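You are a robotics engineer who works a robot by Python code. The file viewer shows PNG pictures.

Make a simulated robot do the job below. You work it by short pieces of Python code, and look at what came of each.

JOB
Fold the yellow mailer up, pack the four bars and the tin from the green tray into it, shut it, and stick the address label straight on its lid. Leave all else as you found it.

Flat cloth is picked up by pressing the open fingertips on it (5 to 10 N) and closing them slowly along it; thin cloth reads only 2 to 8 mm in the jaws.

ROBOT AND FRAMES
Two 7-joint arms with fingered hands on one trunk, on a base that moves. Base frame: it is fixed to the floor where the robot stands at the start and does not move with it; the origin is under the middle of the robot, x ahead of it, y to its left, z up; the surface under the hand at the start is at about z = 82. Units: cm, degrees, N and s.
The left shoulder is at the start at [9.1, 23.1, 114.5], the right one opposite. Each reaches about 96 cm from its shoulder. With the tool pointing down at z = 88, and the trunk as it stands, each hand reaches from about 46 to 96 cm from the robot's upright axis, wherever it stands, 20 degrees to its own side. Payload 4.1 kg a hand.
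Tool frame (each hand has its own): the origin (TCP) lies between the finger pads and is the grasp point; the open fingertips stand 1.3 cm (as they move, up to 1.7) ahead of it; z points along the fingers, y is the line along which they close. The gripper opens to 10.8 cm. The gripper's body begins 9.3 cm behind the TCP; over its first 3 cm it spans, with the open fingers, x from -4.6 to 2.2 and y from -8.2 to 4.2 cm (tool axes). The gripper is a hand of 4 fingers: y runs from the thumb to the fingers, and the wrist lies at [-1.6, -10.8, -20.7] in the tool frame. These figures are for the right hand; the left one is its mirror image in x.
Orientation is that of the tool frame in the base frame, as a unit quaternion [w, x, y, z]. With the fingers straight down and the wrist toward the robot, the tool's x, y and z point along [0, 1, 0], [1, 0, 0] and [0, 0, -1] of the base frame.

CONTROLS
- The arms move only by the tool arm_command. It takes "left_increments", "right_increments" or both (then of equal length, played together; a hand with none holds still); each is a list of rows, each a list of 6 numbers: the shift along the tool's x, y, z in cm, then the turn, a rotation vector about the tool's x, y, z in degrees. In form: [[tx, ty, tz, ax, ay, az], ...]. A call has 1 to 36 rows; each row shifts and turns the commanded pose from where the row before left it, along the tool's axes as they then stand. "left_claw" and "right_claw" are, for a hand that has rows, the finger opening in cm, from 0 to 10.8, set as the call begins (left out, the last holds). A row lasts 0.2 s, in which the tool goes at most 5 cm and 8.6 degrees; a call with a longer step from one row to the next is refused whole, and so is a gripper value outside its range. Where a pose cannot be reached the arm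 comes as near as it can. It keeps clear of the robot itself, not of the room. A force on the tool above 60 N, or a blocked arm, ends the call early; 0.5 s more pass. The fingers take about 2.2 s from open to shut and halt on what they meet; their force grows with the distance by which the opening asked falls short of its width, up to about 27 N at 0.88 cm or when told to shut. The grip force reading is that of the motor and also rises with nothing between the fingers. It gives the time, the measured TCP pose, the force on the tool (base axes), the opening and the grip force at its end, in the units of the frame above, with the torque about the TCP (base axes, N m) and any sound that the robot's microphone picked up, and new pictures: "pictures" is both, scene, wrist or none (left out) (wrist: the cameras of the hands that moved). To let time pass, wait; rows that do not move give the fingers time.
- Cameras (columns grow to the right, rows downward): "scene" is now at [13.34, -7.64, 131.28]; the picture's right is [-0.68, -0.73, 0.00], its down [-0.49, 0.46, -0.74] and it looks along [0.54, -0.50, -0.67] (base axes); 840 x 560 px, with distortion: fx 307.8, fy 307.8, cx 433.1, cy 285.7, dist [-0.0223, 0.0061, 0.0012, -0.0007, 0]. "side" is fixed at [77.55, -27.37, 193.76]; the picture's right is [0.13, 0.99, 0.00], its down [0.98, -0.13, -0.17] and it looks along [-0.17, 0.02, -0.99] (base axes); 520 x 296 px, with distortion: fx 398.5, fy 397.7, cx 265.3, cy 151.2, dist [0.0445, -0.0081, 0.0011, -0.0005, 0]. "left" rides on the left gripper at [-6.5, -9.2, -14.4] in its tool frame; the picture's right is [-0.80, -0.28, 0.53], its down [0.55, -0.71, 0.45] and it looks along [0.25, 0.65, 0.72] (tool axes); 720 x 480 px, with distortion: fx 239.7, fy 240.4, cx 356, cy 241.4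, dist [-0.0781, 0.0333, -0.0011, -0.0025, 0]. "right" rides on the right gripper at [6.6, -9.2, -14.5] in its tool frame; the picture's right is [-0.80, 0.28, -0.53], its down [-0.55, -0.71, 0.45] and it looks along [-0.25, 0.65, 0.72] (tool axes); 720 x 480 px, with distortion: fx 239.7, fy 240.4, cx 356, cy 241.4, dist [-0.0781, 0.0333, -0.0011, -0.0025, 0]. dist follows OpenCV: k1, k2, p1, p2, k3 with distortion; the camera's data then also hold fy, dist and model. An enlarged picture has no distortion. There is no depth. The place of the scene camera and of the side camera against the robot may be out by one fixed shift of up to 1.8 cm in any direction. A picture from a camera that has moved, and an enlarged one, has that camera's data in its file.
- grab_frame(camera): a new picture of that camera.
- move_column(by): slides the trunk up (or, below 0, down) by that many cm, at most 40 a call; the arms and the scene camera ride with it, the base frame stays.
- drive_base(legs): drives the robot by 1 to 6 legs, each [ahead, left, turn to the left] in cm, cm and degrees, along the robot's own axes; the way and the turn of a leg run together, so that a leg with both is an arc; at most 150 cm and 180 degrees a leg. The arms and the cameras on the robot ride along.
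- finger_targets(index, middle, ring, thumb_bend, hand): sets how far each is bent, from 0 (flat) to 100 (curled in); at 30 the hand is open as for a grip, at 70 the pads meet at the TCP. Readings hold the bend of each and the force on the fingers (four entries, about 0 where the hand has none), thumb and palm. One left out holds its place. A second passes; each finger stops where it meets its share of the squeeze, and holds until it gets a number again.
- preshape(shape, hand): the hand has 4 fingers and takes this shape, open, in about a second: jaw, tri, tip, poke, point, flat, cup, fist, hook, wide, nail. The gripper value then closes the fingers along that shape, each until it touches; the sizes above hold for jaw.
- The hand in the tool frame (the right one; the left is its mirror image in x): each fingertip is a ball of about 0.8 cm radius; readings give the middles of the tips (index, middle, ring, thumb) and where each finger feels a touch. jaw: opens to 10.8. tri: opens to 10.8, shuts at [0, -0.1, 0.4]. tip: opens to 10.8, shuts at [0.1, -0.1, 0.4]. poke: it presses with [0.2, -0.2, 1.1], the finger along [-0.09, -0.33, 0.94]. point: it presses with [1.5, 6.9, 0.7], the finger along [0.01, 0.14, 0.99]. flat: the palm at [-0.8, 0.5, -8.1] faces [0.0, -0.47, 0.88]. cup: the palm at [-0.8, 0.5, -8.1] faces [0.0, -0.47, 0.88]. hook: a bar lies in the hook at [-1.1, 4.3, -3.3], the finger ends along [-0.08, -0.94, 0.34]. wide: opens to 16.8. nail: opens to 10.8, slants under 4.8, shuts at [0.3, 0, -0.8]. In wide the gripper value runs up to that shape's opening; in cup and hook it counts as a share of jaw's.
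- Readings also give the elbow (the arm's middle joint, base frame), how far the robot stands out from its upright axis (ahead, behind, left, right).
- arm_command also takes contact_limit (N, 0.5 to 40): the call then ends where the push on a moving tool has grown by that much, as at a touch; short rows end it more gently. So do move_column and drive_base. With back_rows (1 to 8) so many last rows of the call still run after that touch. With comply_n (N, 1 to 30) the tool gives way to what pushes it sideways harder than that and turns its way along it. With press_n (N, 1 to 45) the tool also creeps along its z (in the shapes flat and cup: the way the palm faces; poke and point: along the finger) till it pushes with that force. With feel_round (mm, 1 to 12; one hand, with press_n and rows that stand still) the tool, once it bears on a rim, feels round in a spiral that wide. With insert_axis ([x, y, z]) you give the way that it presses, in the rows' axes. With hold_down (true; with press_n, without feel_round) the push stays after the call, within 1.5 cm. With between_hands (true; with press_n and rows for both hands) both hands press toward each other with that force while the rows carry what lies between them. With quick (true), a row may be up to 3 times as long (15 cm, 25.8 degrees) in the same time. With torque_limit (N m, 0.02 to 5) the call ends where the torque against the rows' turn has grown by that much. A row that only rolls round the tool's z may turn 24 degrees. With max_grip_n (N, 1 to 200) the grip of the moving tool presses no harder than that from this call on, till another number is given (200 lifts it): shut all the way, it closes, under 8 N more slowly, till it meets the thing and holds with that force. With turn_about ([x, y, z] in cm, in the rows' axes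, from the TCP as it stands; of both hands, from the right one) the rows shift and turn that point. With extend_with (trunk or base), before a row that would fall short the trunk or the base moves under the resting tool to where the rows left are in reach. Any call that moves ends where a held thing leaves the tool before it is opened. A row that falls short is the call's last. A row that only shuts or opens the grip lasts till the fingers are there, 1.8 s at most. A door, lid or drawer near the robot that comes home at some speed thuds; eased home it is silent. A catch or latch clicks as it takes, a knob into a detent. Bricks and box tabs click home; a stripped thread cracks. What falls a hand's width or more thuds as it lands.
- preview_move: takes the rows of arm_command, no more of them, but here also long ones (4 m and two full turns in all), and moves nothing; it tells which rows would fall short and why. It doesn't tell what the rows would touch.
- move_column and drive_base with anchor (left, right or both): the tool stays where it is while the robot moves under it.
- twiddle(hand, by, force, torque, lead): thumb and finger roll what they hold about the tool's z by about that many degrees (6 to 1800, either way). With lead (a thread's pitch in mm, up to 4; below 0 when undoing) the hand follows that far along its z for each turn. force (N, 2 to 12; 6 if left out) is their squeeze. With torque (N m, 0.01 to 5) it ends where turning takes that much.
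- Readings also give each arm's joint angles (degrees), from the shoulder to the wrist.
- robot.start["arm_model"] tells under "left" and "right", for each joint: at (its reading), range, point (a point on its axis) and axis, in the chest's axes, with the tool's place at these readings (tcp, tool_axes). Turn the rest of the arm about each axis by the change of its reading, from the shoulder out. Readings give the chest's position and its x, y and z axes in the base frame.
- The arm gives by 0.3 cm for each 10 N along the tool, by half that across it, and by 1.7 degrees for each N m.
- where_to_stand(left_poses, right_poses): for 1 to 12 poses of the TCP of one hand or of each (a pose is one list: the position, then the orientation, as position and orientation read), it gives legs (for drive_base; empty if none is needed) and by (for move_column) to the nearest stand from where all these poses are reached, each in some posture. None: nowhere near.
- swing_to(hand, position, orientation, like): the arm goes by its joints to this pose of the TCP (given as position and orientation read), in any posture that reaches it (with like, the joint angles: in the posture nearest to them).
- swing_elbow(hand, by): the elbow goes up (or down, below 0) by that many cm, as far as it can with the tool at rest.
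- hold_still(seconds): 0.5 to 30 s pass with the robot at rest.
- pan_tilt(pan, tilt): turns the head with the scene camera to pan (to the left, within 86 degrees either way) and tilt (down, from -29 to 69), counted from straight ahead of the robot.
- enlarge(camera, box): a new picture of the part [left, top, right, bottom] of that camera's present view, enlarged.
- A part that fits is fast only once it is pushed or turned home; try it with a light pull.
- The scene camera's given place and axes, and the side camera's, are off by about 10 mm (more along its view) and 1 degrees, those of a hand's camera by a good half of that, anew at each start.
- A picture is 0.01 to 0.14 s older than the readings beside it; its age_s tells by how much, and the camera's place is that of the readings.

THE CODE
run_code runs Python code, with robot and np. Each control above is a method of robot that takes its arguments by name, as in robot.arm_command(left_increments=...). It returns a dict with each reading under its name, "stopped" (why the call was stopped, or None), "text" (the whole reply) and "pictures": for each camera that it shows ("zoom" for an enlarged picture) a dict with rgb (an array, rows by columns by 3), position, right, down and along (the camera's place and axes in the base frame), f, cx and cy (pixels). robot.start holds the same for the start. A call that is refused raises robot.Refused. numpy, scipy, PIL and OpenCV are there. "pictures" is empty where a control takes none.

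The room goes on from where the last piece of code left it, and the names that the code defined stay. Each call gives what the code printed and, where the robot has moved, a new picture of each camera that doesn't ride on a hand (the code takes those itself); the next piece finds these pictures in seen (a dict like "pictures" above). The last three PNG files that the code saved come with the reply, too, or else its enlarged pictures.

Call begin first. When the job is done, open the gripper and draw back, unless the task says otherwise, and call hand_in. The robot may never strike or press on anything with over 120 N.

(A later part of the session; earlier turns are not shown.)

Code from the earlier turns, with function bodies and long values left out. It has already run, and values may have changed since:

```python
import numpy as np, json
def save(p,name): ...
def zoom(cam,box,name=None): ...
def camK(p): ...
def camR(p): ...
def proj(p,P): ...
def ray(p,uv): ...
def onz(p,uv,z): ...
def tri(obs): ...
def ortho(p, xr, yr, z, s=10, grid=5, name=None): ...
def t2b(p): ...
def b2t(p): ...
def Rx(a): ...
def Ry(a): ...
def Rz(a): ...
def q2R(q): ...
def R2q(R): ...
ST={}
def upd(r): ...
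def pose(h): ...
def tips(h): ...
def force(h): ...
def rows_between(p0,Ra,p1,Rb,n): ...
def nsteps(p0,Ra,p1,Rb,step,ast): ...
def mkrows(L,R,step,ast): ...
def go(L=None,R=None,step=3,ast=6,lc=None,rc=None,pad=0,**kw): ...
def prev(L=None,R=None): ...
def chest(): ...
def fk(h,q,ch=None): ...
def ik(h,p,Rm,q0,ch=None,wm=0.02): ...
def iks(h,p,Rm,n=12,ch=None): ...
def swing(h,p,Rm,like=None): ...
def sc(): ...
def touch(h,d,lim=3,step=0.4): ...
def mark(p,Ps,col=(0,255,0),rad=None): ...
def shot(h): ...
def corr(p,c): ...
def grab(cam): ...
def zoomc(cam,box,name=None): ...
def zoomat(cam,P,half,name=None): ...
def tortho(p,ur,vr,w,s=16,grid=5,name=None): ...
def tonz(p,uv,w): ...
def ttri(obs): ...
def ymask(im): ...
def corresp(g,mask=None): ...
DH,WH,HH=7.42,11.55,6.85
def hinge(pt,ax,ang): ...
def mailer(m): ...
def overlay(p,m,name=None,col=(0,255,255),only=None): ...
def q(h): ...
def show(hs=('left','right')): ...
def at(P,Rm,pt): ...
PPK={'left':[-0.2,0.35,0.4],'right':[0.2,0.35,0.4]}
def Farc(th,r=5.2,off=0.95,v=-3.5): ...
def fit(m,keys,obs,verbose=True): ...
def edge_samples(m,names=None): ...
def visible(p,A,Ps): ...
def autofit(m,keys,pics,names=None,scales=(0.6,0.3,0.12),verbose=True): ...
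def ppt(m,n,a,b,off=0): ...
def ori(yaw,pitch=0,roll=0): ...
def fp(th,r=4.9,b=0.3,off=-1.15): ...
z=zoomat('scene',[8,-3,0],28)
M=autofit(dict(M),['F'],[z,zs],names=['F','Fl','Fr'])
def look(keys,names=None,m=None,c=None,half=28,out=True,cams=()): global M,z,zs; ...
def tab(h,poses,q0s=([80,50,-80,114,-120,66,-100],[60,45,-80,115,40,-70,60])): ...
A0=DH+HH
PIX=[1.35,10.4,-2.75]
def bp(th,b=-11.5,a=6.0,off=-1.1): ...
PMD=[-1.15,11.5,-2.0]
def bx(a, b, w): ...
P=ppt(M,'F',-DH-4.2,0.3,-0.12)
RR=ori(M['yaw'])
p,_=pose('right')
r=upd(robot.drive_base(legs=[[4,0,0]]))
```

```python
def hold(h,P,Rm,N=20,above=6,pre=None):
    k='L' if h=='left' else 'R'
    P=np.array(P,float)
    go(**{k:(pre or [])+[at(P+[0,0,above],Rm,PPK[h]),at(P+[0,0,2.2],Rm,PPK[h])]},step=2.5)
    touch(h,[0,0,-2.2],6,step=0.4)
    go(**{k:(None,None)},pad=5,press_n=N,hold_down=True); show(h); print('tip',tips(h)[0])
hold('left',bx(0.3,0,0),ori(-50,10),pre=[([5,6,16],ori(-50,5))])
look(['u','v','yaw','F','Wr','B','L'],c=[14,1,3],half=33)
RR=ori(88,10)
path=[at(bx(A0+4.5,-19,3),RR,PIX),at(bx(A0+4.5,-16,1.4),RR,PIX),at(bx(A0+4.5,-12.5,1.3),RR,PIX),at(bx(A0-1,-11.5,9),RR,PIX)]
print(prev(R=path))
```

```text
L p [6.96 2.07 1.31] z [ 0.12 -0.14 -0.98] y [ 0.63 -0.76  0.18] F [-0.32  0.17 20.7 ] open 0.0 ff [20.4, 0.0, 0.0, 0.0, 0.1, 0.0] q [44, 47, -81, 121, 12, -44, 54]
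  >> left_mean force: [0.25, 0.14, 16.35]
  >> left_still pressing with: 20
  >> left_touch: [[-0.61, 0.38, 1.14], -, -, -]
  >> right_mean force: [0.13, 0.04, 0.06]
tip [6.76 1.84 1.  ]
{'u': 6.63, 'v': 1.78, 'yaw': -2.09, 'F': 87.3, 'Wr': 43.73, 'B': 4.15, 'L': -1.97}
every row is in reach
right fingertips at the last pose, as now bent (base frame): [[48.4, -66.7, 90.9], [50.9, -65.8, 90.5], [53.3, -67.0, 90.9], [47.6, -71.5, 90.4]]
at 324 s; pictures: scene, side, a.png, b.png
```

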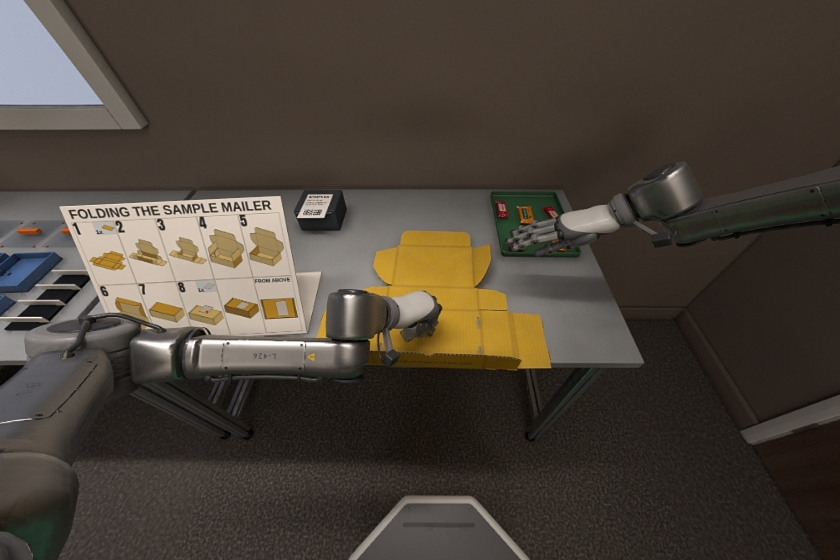

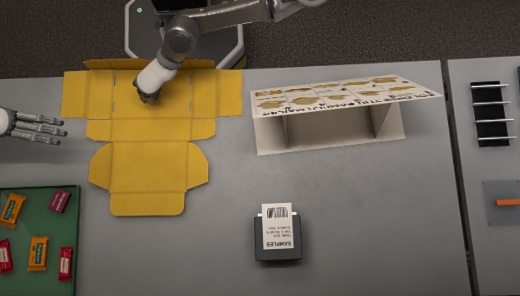

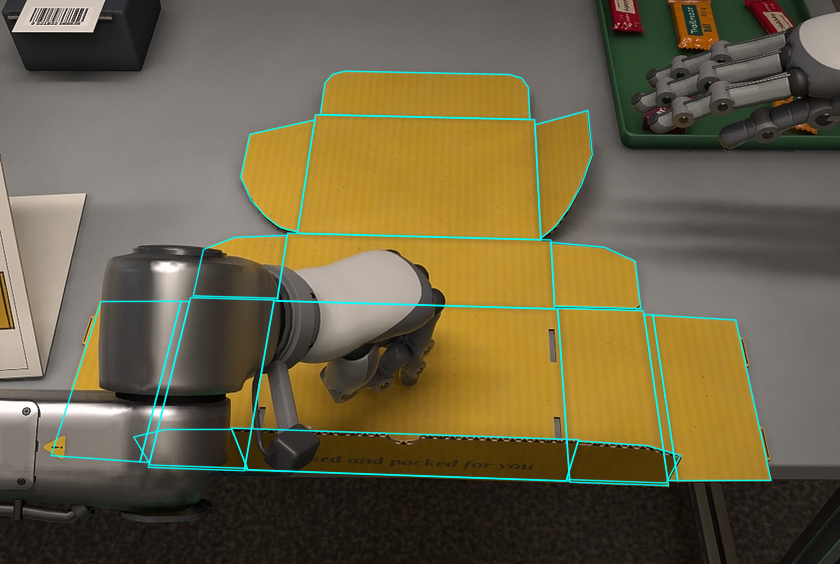

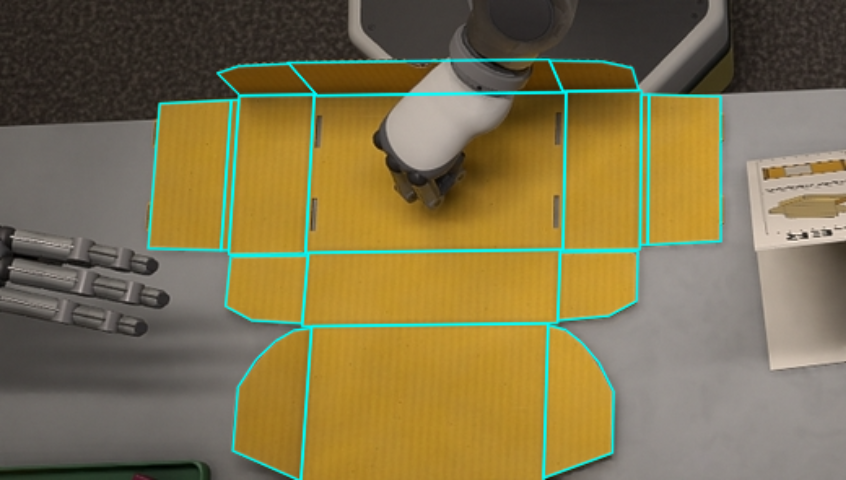

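```python
RR=ori(86,6)
def fix(h,idx,target,Rm=None,**kw):
    # move so that the measured fingertip idx is at target
    k='L' if h=='left' else 'R'
    return go(**{k:at(target,pose(h)[1] if Rm is None else Rm,ST[h+'_fingertips'][idx])},**kw)
go(R=at(bx(A0+6.3,-19,4),RR,PMD),step=2); 
fix('right',1,bx(A0+6.3,-16,1.15),RR,step=0.8,contact_limit=5); show('right'); print(tips('right'))
fix('right',1,bx(A0+6.3,-8.3,1.15),RR,step=0.5,contact_limit=6); show('right'); print(tips('right'))
look(['u','v','yaw','Wr','B','L'],m=dict(B=9,L=2),c=[14,1,3],half=33,cams=('right',))
```

```text
R p [ 24.62 -26.    -2.17] z [ 0.01  0.1  -0.99] y [0.07 0.99 0.1 ] F [0.27 0.33 0.1 ] open 10.36 ff [0.0, 0.1, 0.1, 0.0, 0.2, 0.1] q [73, 46, -125, 53, 8, 52, 58]
  >> left_still pressing with: 20
  >> left_touch: [[-0.53, 0.54, 1.23], -, -, -]
[[ 24.06 -15.98   1.51]
 [ 26.59 -14.99   1.16]
 [ 28.97 -16.     1.39]
 [ 23.58 -20.98   1.43]]
R p [ 24.91 -18.5   -2.18] z [ 0.01  0.1  -0.99] y [0.07 0.99 0.1 ] F [ 0.89 -2.93 -2.7 ] open 10.36 ff [2.6, 0.7, 0.0, 0.1, 0.0, 0.0] q [75, 42, -123, 57, 7, 44, 62]
  >> left_still pressing with: 20
  >> left_touch: [[-0.45, 0.53, 1.2], -, -, -]
  >> right_touch: [[1.49, 9.26, -4.72], [-0.94, 9.58, -5.33], -, -]
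[[ 24.39  -8.64   1.31]
 [ 26.87  -7.34   1.28]
 [ 29.25  -8.5    1.41]
 [ 23.86 -13.48   1.43]]
{'u': 6.62, 'v': 1.8, 'yaw': -2.1, 'Wr': 44.19, 'B': 16.68, 'L': 2.41}
at 332 s; pictures: scene, side, a.png, b.png
```

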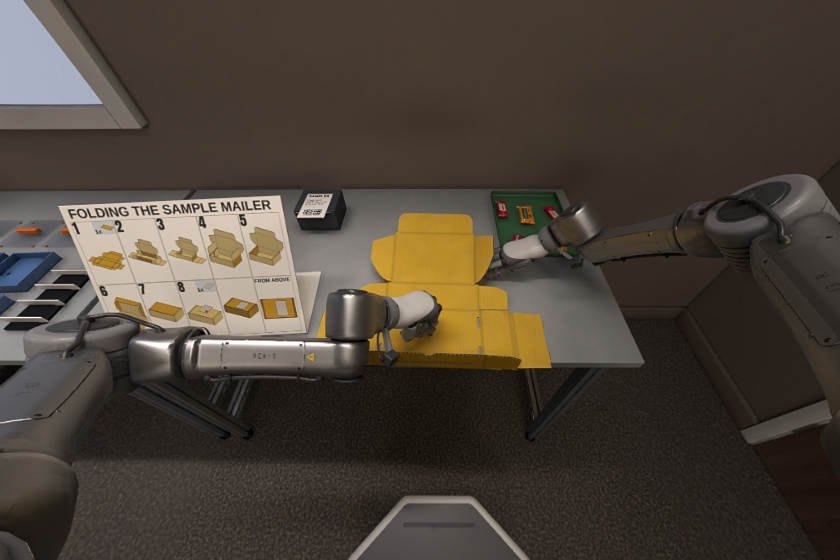

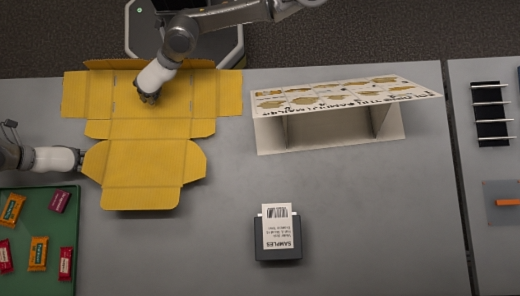

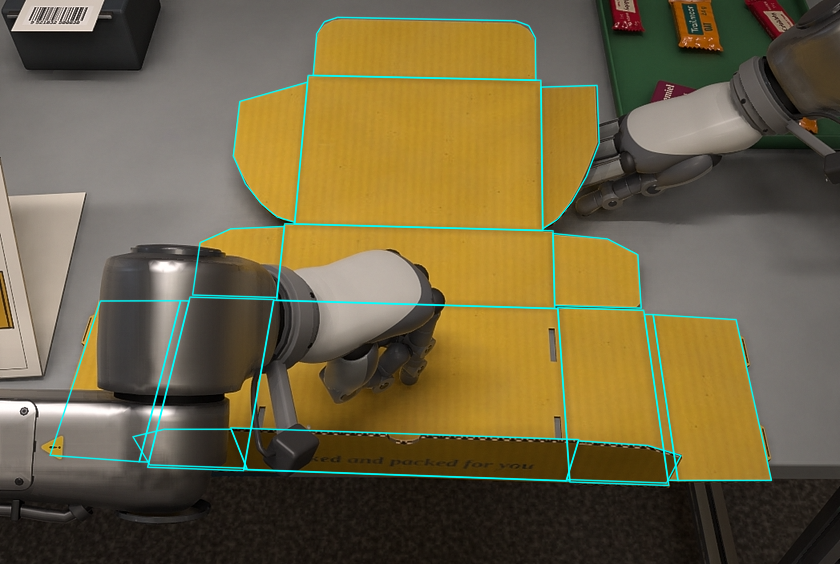

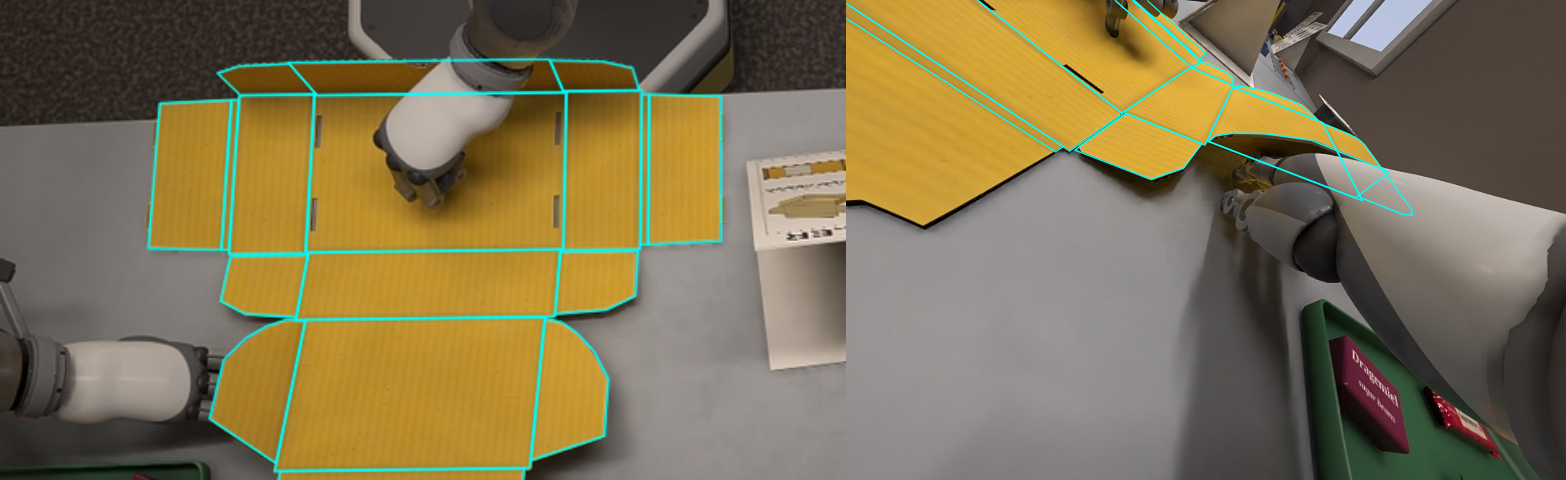

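```python
def bp(th,b=-8.8,a=3.2,off=-1.1): return ppt(dict(M,B=th,L=0),'L',A0+a,b,off)
path=[at(bp(th,off=o),ori(y,pt),PIX) for th,y,pt,o in[(25,88,10,-1.9),(38,90,14,-1.6),(52,92,16,-1.3),(65,93,16,-1.1),(78,94,16,-1.1)]]
print(prev(R=path))
for w in path:
    go(R=w,step=0.8,pad=1); print(force('right'),ST['right_finger forces'],force('left'),ST['left_finger forces'])
show()
look(['u','v','yaw','B','L','Wr'],m=dict(B=76,L=8),c=[12,0,10],half=33,cams=('right',))
```

```text
every row is in reach
right fingertips at the last pose, as now bent (base frame): [[46.3, -63.7, 91.4], [48.7, -62.3, 91.7], [51.1, -63.4, 91.7], [45.9, -68.3, 90.7]]
[ 1.09 -2.91 -2.9 ] [4.1, 0.0, 0.0, 0.0, 0.0, 0.1] [-0.56  0.55 19.8 ] [20.4, 0.1, 0.0, 0.0, 0.0, 0.1]
[ 0.93 -0.21 -3.6 ] [2.6, 0.1, 0.0, 0.0, 0.0, 0.1] [-0.87 -0.39 21.6 ] [20.3, 0.1, 0.0, 0.1, 0.0, 0.0]
[ 1.62  0.87 -1.7 ] [2.2, 0.0, 0.0, 0.1, 0.1, 0.1] [-1.54  0.35 20.3 ] [20.1, 0.1, 0.0, 0.0, 0.1, 0.0]
[ 1.93 -0.21 -1.1 ] [2.4, 0.1, 0.0, 0.1, 0.0, 0.0] [-1.02  1.2  19.9 ] [20.3, 0.0, 0.1, 0.0, 0.0, 0.0]
[1.98 0.3  0.7 ] [1.9, 0.0, 0.1, 0.0, 0.1, 0.0] [-0.78 -0.28 19.9 ] [20.7, 0.1, 0.0, 0.1, 0.0, 0.0]
L p [6.79 2.14 1.27] z [ 0.12 -0.14 -0.98] y [ 0.63 -0.76  0.18] F [-0.78 -0.28 19.9 ] open 0.0 ff [20.7, 0.1, 0.0, 0.1, 0.0, 0.0] q [44, 48, -81, 122, 12, -44, 54]
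R p [ 18.83 -16.53   4.47] z [-0.02  0.28 -0.96] y [-0.06  0.96  0.28] F [1.98 0.3  0.7 ] open 0.0 ff [1.9, 0.0, 0.1, 0.0, 0.1, 0.0] q [77, 52, -118, 75, 6, 47, 56]
  >> left_still pressing with: 20
  >> left_touch: [[-0.51, 0.38, 1.18], -, -, -]
  >> right_touch: [[2.01, 9.12, -3.73], -, -, -]
{'u': 6.57, 'v': 1.69, 'yaw': -2.12, 'B': 74.29, 'L': 4.98, 'Wr': 44.52}
at 338 s; pictures: scene, side, a.png, b.png
```

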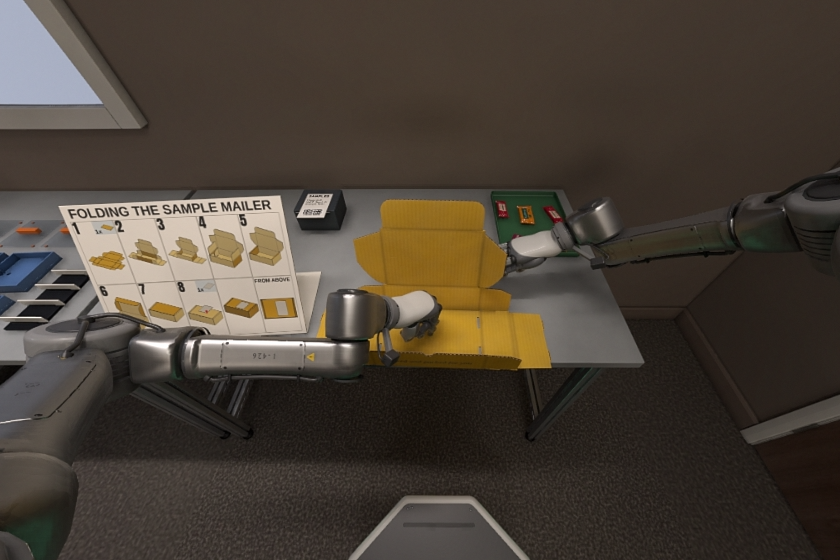

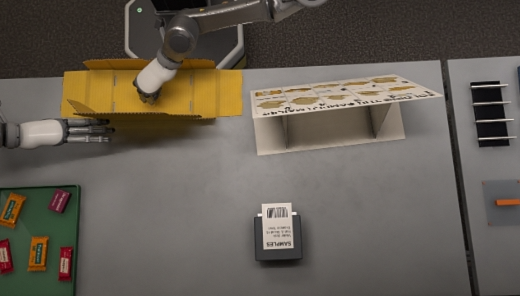

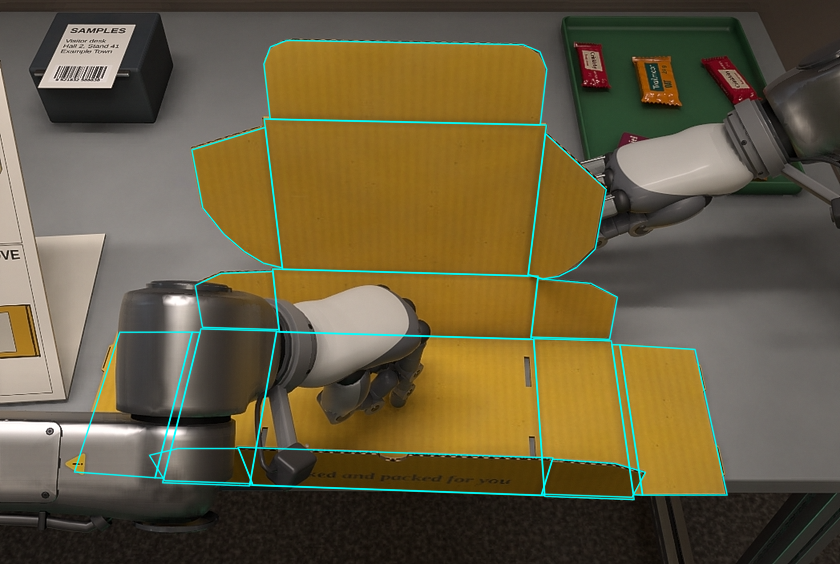

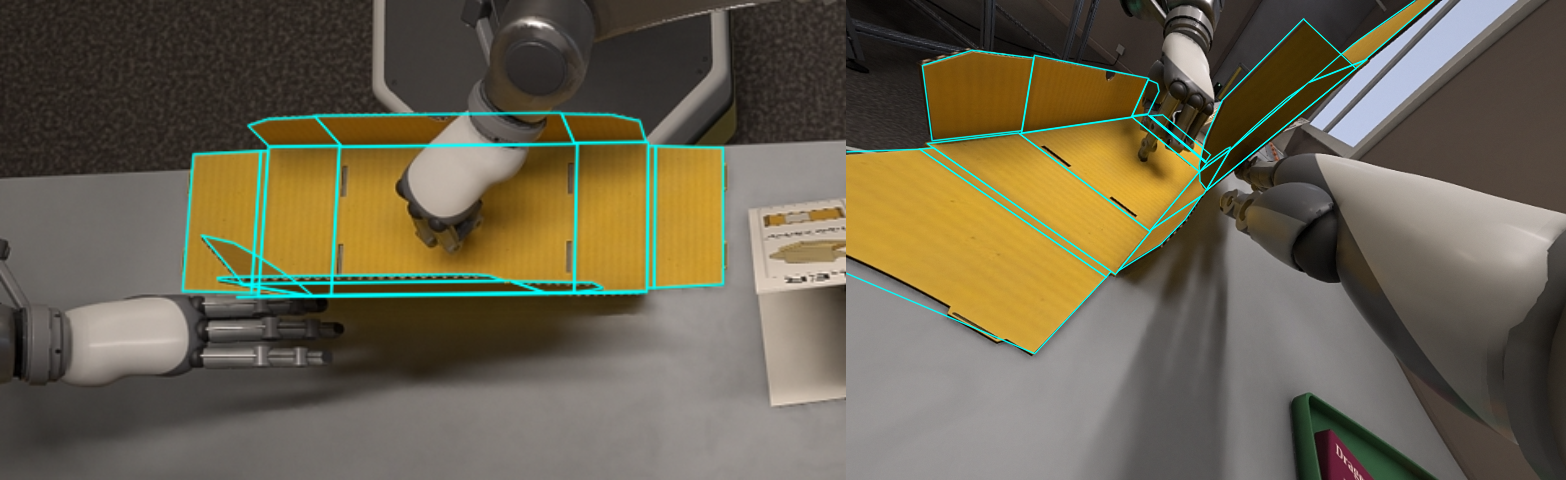

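```python
go(R=at(bp(90),ori(95,16),PIX),step=0.8,pad=1); show('right')
go(R=[at(bp(t),ori(94,16),PIX) for t in(75,60,48)],step=1.0,pad=1); show('right')
p,_=pose('left'); go(L=(p+[0,0,0.8],None),step=0.2); go(L=(p+[0,0,11],None),step=2)
look(['u','v','yaw','B','L','Wr'],m=dict(B=58,L=-3),c=[12,0,10],half=33)
print(prev(L=[at(bx(-1.5,22,12),ori(-20,10),PPK['left']),at(bx(-1.5,22,1),ori(-20,10),PPK['left'])]))
```

```text
R p [ 16.99 -16.56   4.58] z [-0.02  0.28 -0.96] y [-0.08  0.96  0.28] F [2.21 0.02 0.  ] open 10.38 ff [1.9, 0.0, 0.0, 0.1, 0.0, 0.1] q [77, 54, -118, 80, 4, 44, 56]
  >> left_still pressing with: 20
  >> left_touch: [[-0.5, 0.24, 1.25], -, -, -]
  >> right_touch: [[1.88, 10.38, -2.85], -, -, -]
R p [ 23.05 -16.67   1.52] z [-0.02  0.27 -0.96] y [-0.08  0.96  0.27] F [-0.07 -0.31  0.2 ] open 0.01 ff [0.6, 0.0, 0.1, 0.0, 0.0, 0.1] q [75, 43, -121, 58, 10, 55, 54]
  >> left_still pressing with: 20
  >> left_touch: [[-0.68, -0.39, 0.88], -, -, -]
  >> right_touch: [[1.79, 9.14, -4.11], -, -, -]
{'u': 6.36, 'v': 1.87, 'yaw': -2.81, 'B': 50.24, 'L': -0.94, 'Wr': 44.65}
every row is in reach
left fingertips at the last pose, as now bent (base frame): [[38.2, -31.3, 83.1], [37.4, -29.6, 88.3], [37.6, -27.8, 89.1], [36.9, -31.1, 87.6]]
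at 346 s; pictures: scene, side, a.png, b.png
```

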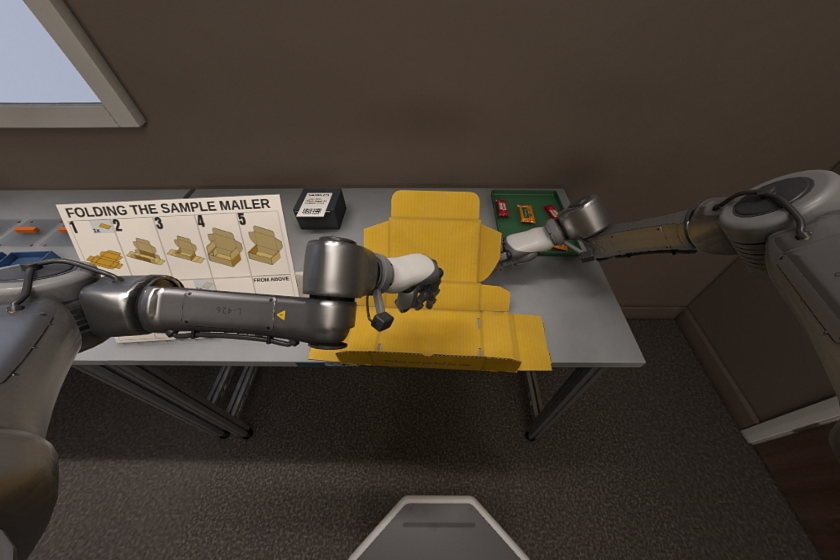

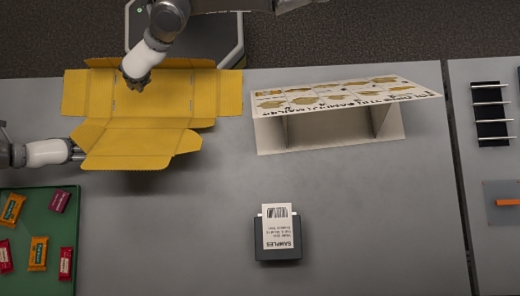

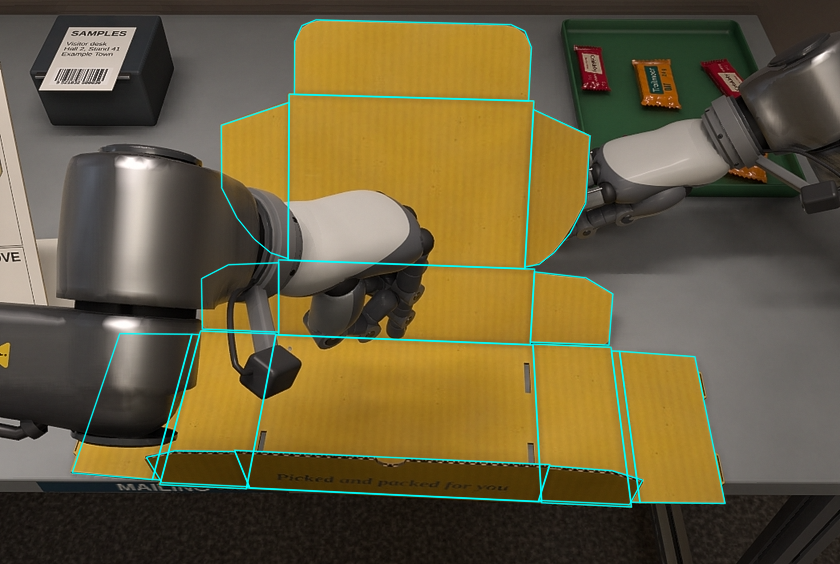

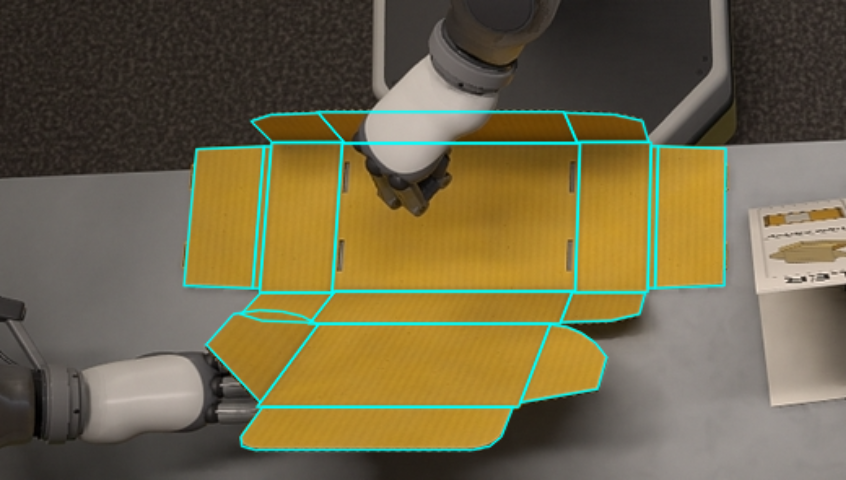

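```python
pr,_=pose('right'); go(R=(pr+[4,0,0],None),step=1.5)
go(L=([0,3,16],ori(-20,5)))
upd(robot.preshape(shape='jaw',hand='left'))
look(['u','v','yaw','B','L','F','pitch','w'],c=[12,0,10],half=33)
P=ppt(M,'F',-DH-4.4,-1.5,-0.12); RL=ori(M['yaw']-4,10); print(P)
print(prev(L=[(P+[0,0,6],RL),(P,RL),(P+[3,0,0],RL)]))
```

```text
{'u': 6.32, 'v': 1.89, 'yaw': -2.83, 'B': 46.48, 'L': 0.43, 'F': 88.51, 'pitch': -0.64, 'w': 0.02}
[-1.45  0.77  4.53]
every row is in reach
left fingertips at the last pose, as now bent (base frame): [[36.9, -56.0, 87.1], [37.3, -54.2, 87.1], [37.6, -52.5, 87.5], [25.8, -52.0, 85.4]]
at 350 s; pictures: scene, side, a.png, b.png
```

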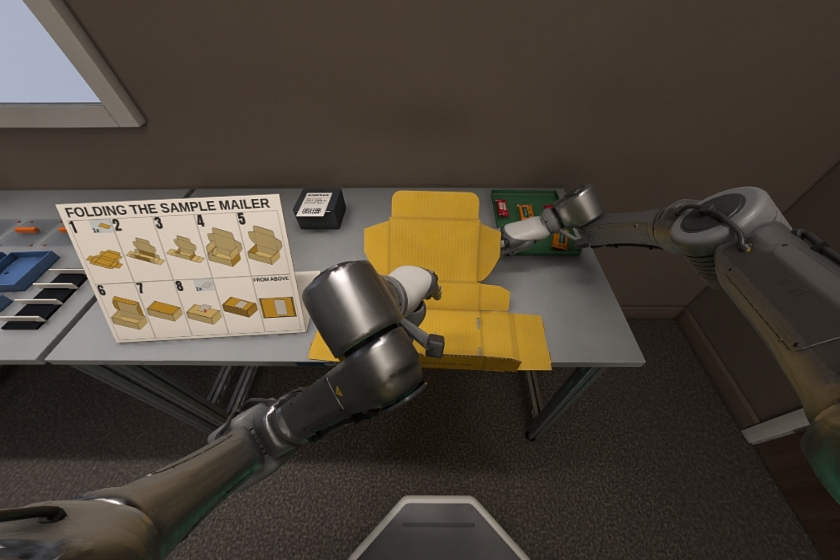

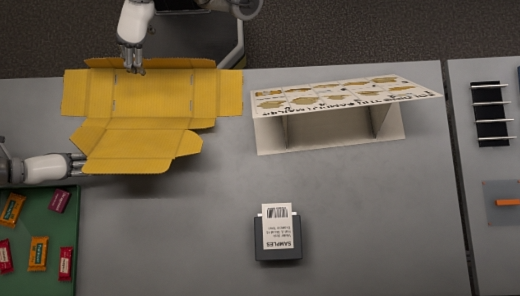

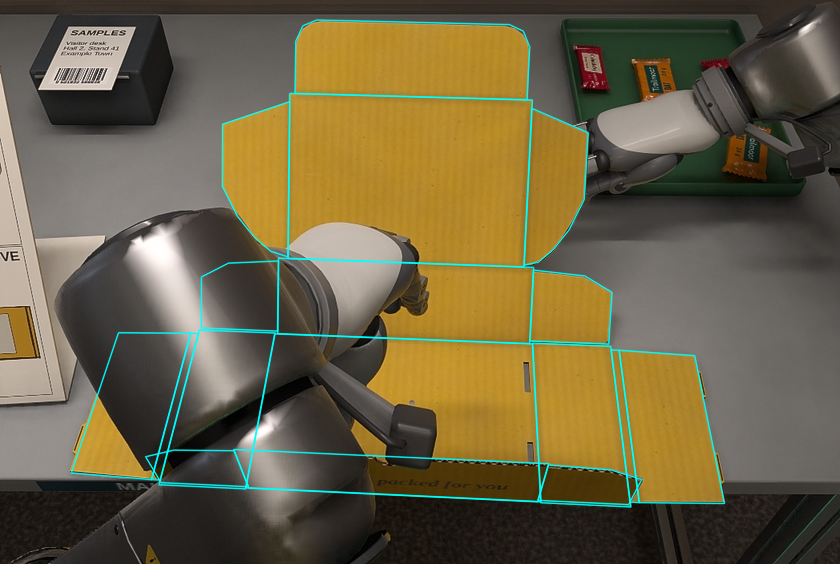

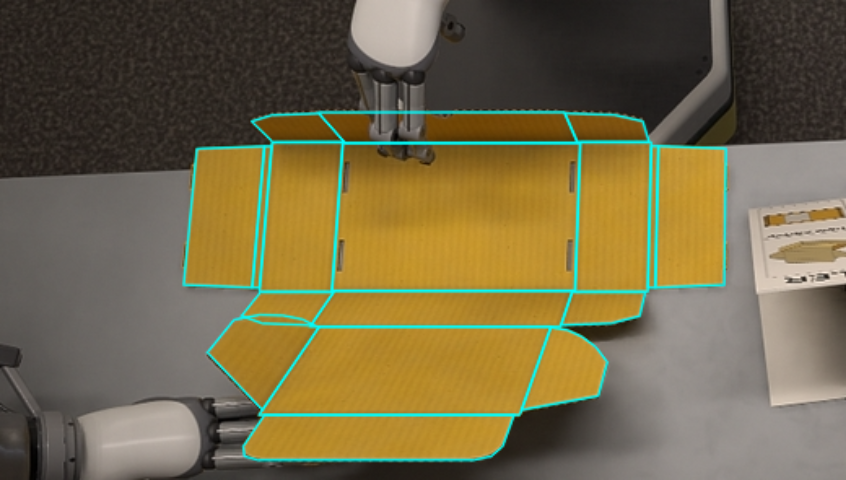

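```python
q('left')
RL=ori(M['yaw'],10)
go(L=(P+[0,0,6],RL),lc=4.5); q('left')
go(L=(P,RL),step=1,contact_limit=5); show('left')
go(L=(None,None),lc=0,max_grip_n=24,pad=4); show('left')
p,_=pose('left'); go(L=(p+[3,-0.5,0],ori(-4,10)),step=0.5,pad=1)
touch('left',[0,0,-1.0],6,step=0.1); show('left'); q('left')
look(['u','v','yaw','B','L','F'],m=dict(u=9.4,v=1.3,pitch=0,w=0),c=[12,0,10],half=33)
```

```text
left q [26.1, 13.3, -48.6, 144.3, 2.2, -115.6, 42.2] elbow [-18.07  28.19   8.53]
left q [19.5, 9.8, -63.3, 135.1, -23.8, -112.9, 55.0] elbow [-22.96  26.57   6.26]
L p [-1.35  0.92  4.52] z [ 0.17 -0.01 -0.99] y [ 0.98 -0.04  0.17] F [-0.21  0.08  0.3 ] open 4.56 ff [0.0, 0.0, 0.0, 0.0, 0.1, 0.0] q [14, 14, -65, 129, -25, -101, 60]
L p [-1.35  0.95  4.53] z [ 0.17 -0.01 -0.99] y [ 0.98 -0.05  0.17] F [ 0.62 -0.14 -0.2 ] open 0.0 ff [16.2, 4.8, 3.4, 0.0, 24.5, 0.0] q [14, 14, -65, 129, -25, -101, 60]
  >> left_mean force: [0.12, -0.13, 0.01]
  >> left_touch: [[-0.79, -0.27, 0.49], [1.04, -0.28, 0.24], [2.8, -0.26, 0.05], [-0.14, -0.59, 0.38]]
  >> right_mean force: [-0.06, 0.04, 0.09]
L p [1.53 0.34 4.5 ] z [ 0.18 -0.01 -0.98] y [ 0.98 -0.07  0.18] F [ 0.23 -0.28  0.5 ] open 0.0 ff [14.3, 5.1, 3.6, 0.0, 22.9, 0.0] q [17, 15, -63, 126, -21, -98, 59]
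  >> left_touch: [[-0.8, -0.2, 0.48], [1.01, -0.33, 0.27], [2.7, -0.37, -0.08], [0.02, -0.5, 0.3]]
  >> stopped in row 5 (left hand): the force on the tool changed by as much as was asked; the commanded pose now lies on the row's line, as far along as the tool got
left q [17.0, 14.8, -62.6, 126.4, -21.2, -98.1, 59.3] elbow [-24.28  29.7    6.12]
{'u': 9.33, 'v': 1.69, 'yaw': -1.22, 'B': 49.19, 'L': -3.85, 'F': 83.32}
at 362 s; pictures: scene, side, a.png, b.png
```

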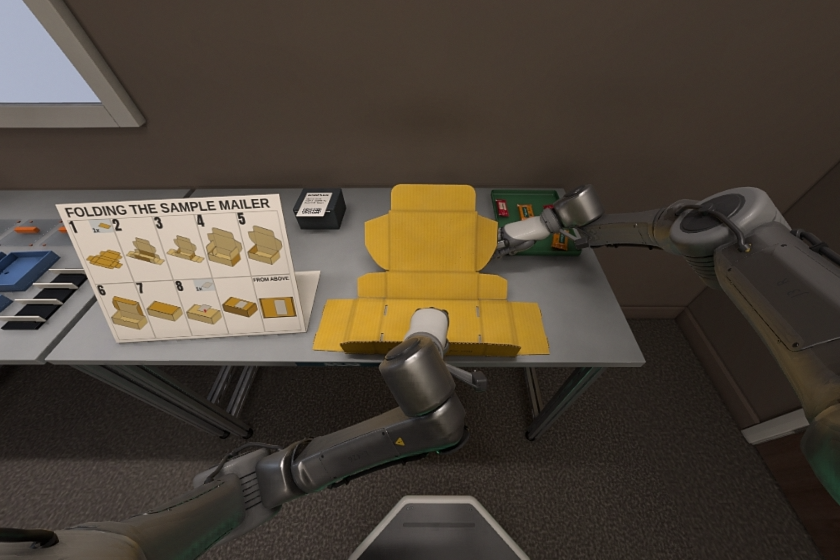

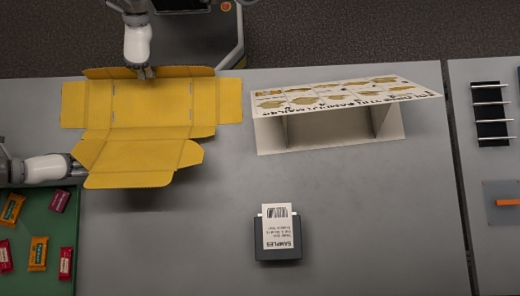

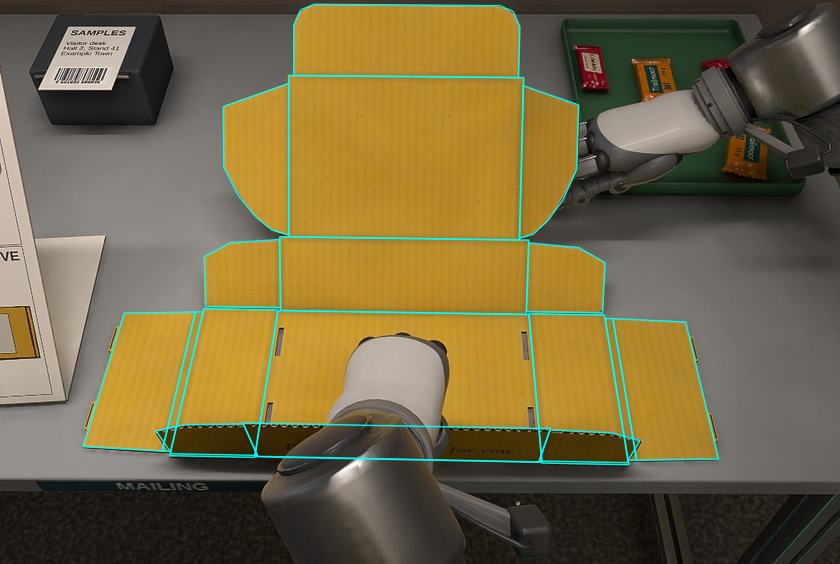

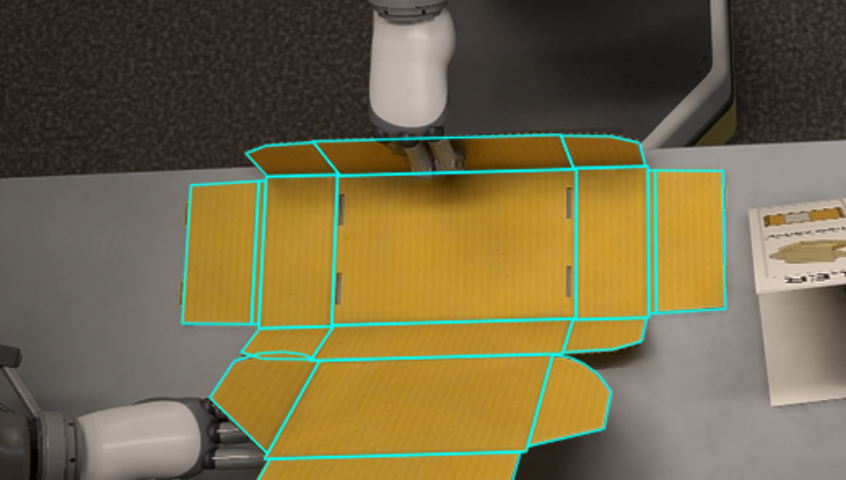

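```python
p,_=pose('left'); go(L=(p+[0,0,-0.3],None),step=0.1,pad=3); show('left')
path=[at(bp(th,b=-6,a=a,off=o),ori(y,pt),PIX) for th,a,y,pt,o in[(45,3,92,14,-1.9),(62,2.2,96,14,-1.2),(78,1.4,98,12,-1.1),(94,0.7,100,10,-1.1),(110,0.3,100,8,-1.1)]]
print(prev(R=path))
for w in path:
    go(R=w,step=0.8,pad=1); print(force('right'),ST['right_finger forces'],force('left'))
show()
look(['u','v','yaw','B','L','F','pitch','w'],m=dict(B=106,L=0),c=[10,0,10],half=33,cams=('right',))
```

```text
L p [1.5  0.36 4.46] z [ 0.18 -0.01 -0.98] y [ 0.98 -0.07  0.18] F [0.09 0.11 6.4 ] open 0.0 ff [16.7, 5.0, 4.0, 0.0, 25.3, 0.0] q [17, 15, -63, 126, -21, -98, 59]
  >> left_mean force: [-0.05, 0.11, 6.2]
  >> left_touch: [[-1.0, -0.22, 0.4], [0.84, -0.33, 0.32], [2.72, -0.4, 0.02], [-0.06, -0.48, 0.25]]
  >> right_mean force: [0.15, -0.16, -0.07]
every row is in reach
right fingertips at the last pose, as now bent (base frame): [[44.8, -60.5, 89.2], [47.1, -59.2, 88.8], [49.6, -59.9, 89.1], [45.0, -65.5, 88.8]]
[-1.22  0.18 -0.2 ] [0.0, 0.0, 0.0, 0.1, 0.1, 0.0] [-0.59  1.85  7.1 ]
[1.27 0.33 0.5 ] [0.6, 0.1, 0.0, 0.1, 0.1, 0.0] [-1.08  0.8   6.1 ]
[1.07 0.31 0.5 ] [1.4, 0.0, 0.0, 0.0, 0.0, 0.0] [-0.63  1.24  6.8 ]
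[2.32 0.93 0.6 ] [2.8, 0.1, 0.0, 0.1, 0.0, 0.1] [-1.71  1.04  7.5 ]
[3.04 0.81 0.6 ] [2.8, 0.0, 0.0, 0.0, 0.0, 0.0] [-1.92 -0.9   5.9 ]
L p [1.56 0.32 4.47] z [ 0.18 -0.02 -0.98] y [ 0.98 -0.07  0.18] F [-1.92 -0.9   5.9 ] open 0.0 ff [16.8, 4.2, 4.3, 0.0, 26.0, 0.1] q [17, 15, -62, 126, -21, -98, 59]
R p [ 18.36 -14.22   2.98] z [-0.02  0.14 -0.99] y [-0.17  0.98  0.14] F [3.04 0.81 0.6 ] open 0.02 ff [2.8, 0.0, 0.0, 0.0, 0.0, 0.0] q [82, 47, -123, 74, 0, 44, 61]
  >> left_touch: [[-1.0, -0.15, 0.38], [0.96, -0.31, 0.31], [2.65, -0.39, -0.08], [-0.02, -0.57, 0.3]]
  >> right_touch: [[1.92, 11.32, -3.2], -, -, -]
{'u': 9.14, 'v': 1.46, 'yaw': -1.35, 'B': 102.48, 'L': -0.39, 'F': 89.37, 'pitch': -4.68, 'w': 0.59}
at 372 s; pictures: scene, side, a.png, b.png
```

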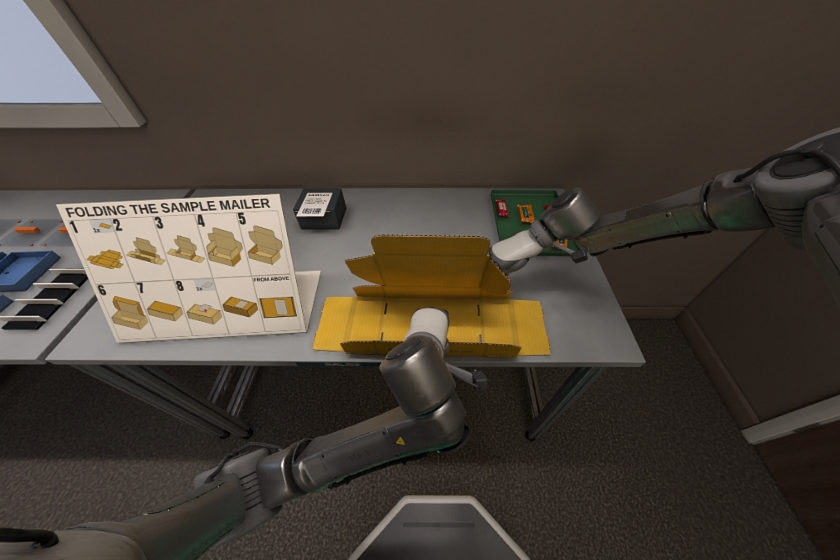

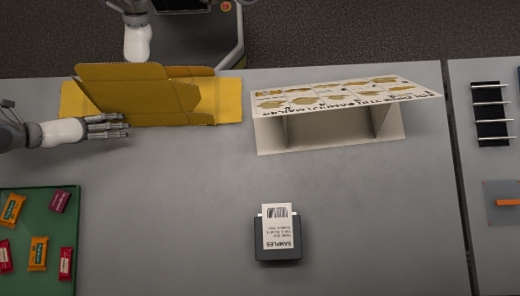

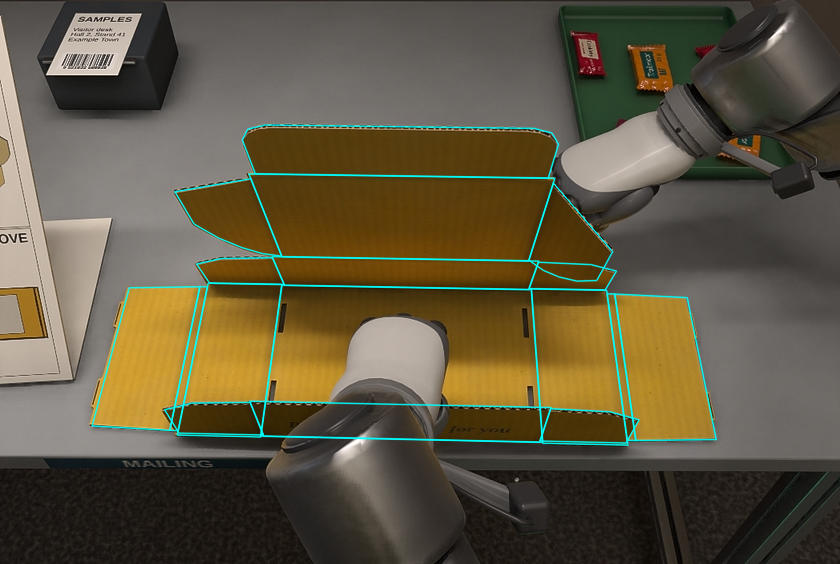

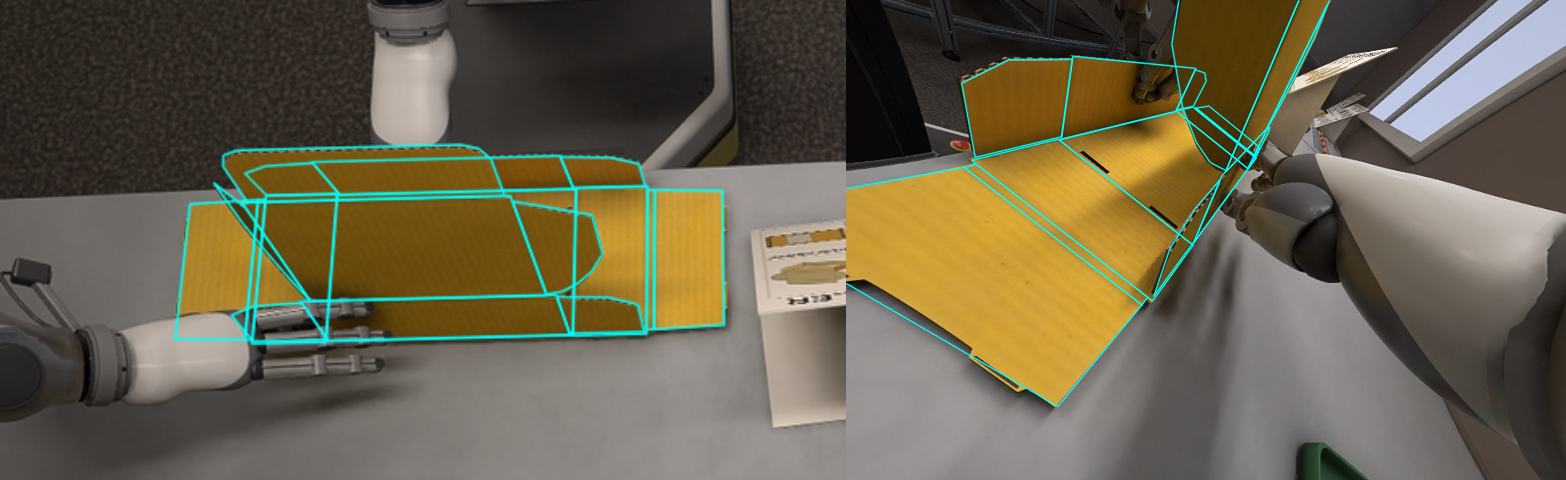

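```python
M.update(pitch=0,w=0)
for th,a in[(120,0.1),(131,0)]:
    go(R=at(bp(th,b=-6,a=a),ori(100,4),PIX),step=0.7,pad=2); print(force('right'),ST['right_finger forces'],force('left'),ST['left_finger forces'])
show()
look(['u','v','yaw','B','L','F','pitch','w'],m=dict(B=126,L=0),c=[10,0,10],half=33,cams=('right',)); overlay(z,M,'c.png')
M.update(pitch=0,w=0)
go(R=[at(bp(t,b=-6,a=0.3),ori(100,8),PIX) for t in(115,100,85,70)],step=1.0,pad=2)
look(['u','v','yaw','B','L','F'],m=dict(B=88,L=0),c=[10,0,10],half=33,cams=('right',))
```

```text
[3.43 0.85 1.1 ] [2.9, 0.1, 0.1, 0.0, 0.0, 0.0] [-1.71  0.03  6.5 ] [16.0, 4.1, 4.4, 0.0, 26.0, 0.0]
[ 2.22 -0.08  2.1 ] [2.9, 0.1, 0.1, 0.1, 0.1, 0.1] [-0.82  0.12  8.3 ] [16.2, 4.0, 5.0, 0.0, 25.8, 0.0]
L p [1.59 0.27 4.32] z [ 0.18 -0.02 -0.98] y [ 0.98 -0.07  0.18] F [-0.82  0.12  8.3 ] open 0.0 ff [16.2, 4.0, 5.0, 0.0, 25.8, 0.0] q [17, 15, -62, 126, -21, -98, 59]
R p [ 15.98 -14.42   2.66] z [-0.01  0.07 -1.  ] y [-0.18  0.98  0.07] F [ 2.22 -0.08  2.1 ] open 0.02 ff [2.9, 0.1, 0.1, 0.1, 0.1, 0.1] q [85, 49, -126, 82, -3, 38, 63]
  >> left_mean force: [-1.62, 0.43, 7.25]
  >> left_touch: [[-1.0, -0.19, 0.45], [1.06, -0.26, 0.26], [2.7, -0.29, 0.01], [-0.06, -0.65, 0.32]]
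  >> right_mean force: [2.33, 0.22, 1.62]
  >> right_touch: [[1.78, 10.68, -2.26], -, -, -]
{'u': 9.08, 'v': 1.19, 'yaw': -2.76, 'B': 123.6, 'L': 1.43, 'F': 89.31, 'pitch': -1.8, 'w': -0.0}
{'u': 8.97, 'v': 1.3, 'yaw': -2.65, 'B': 83.0, 'L': 1.1, 'F': 87.21}
at 377 s; pictures: scene, side, c.png, a.png, b.png
```

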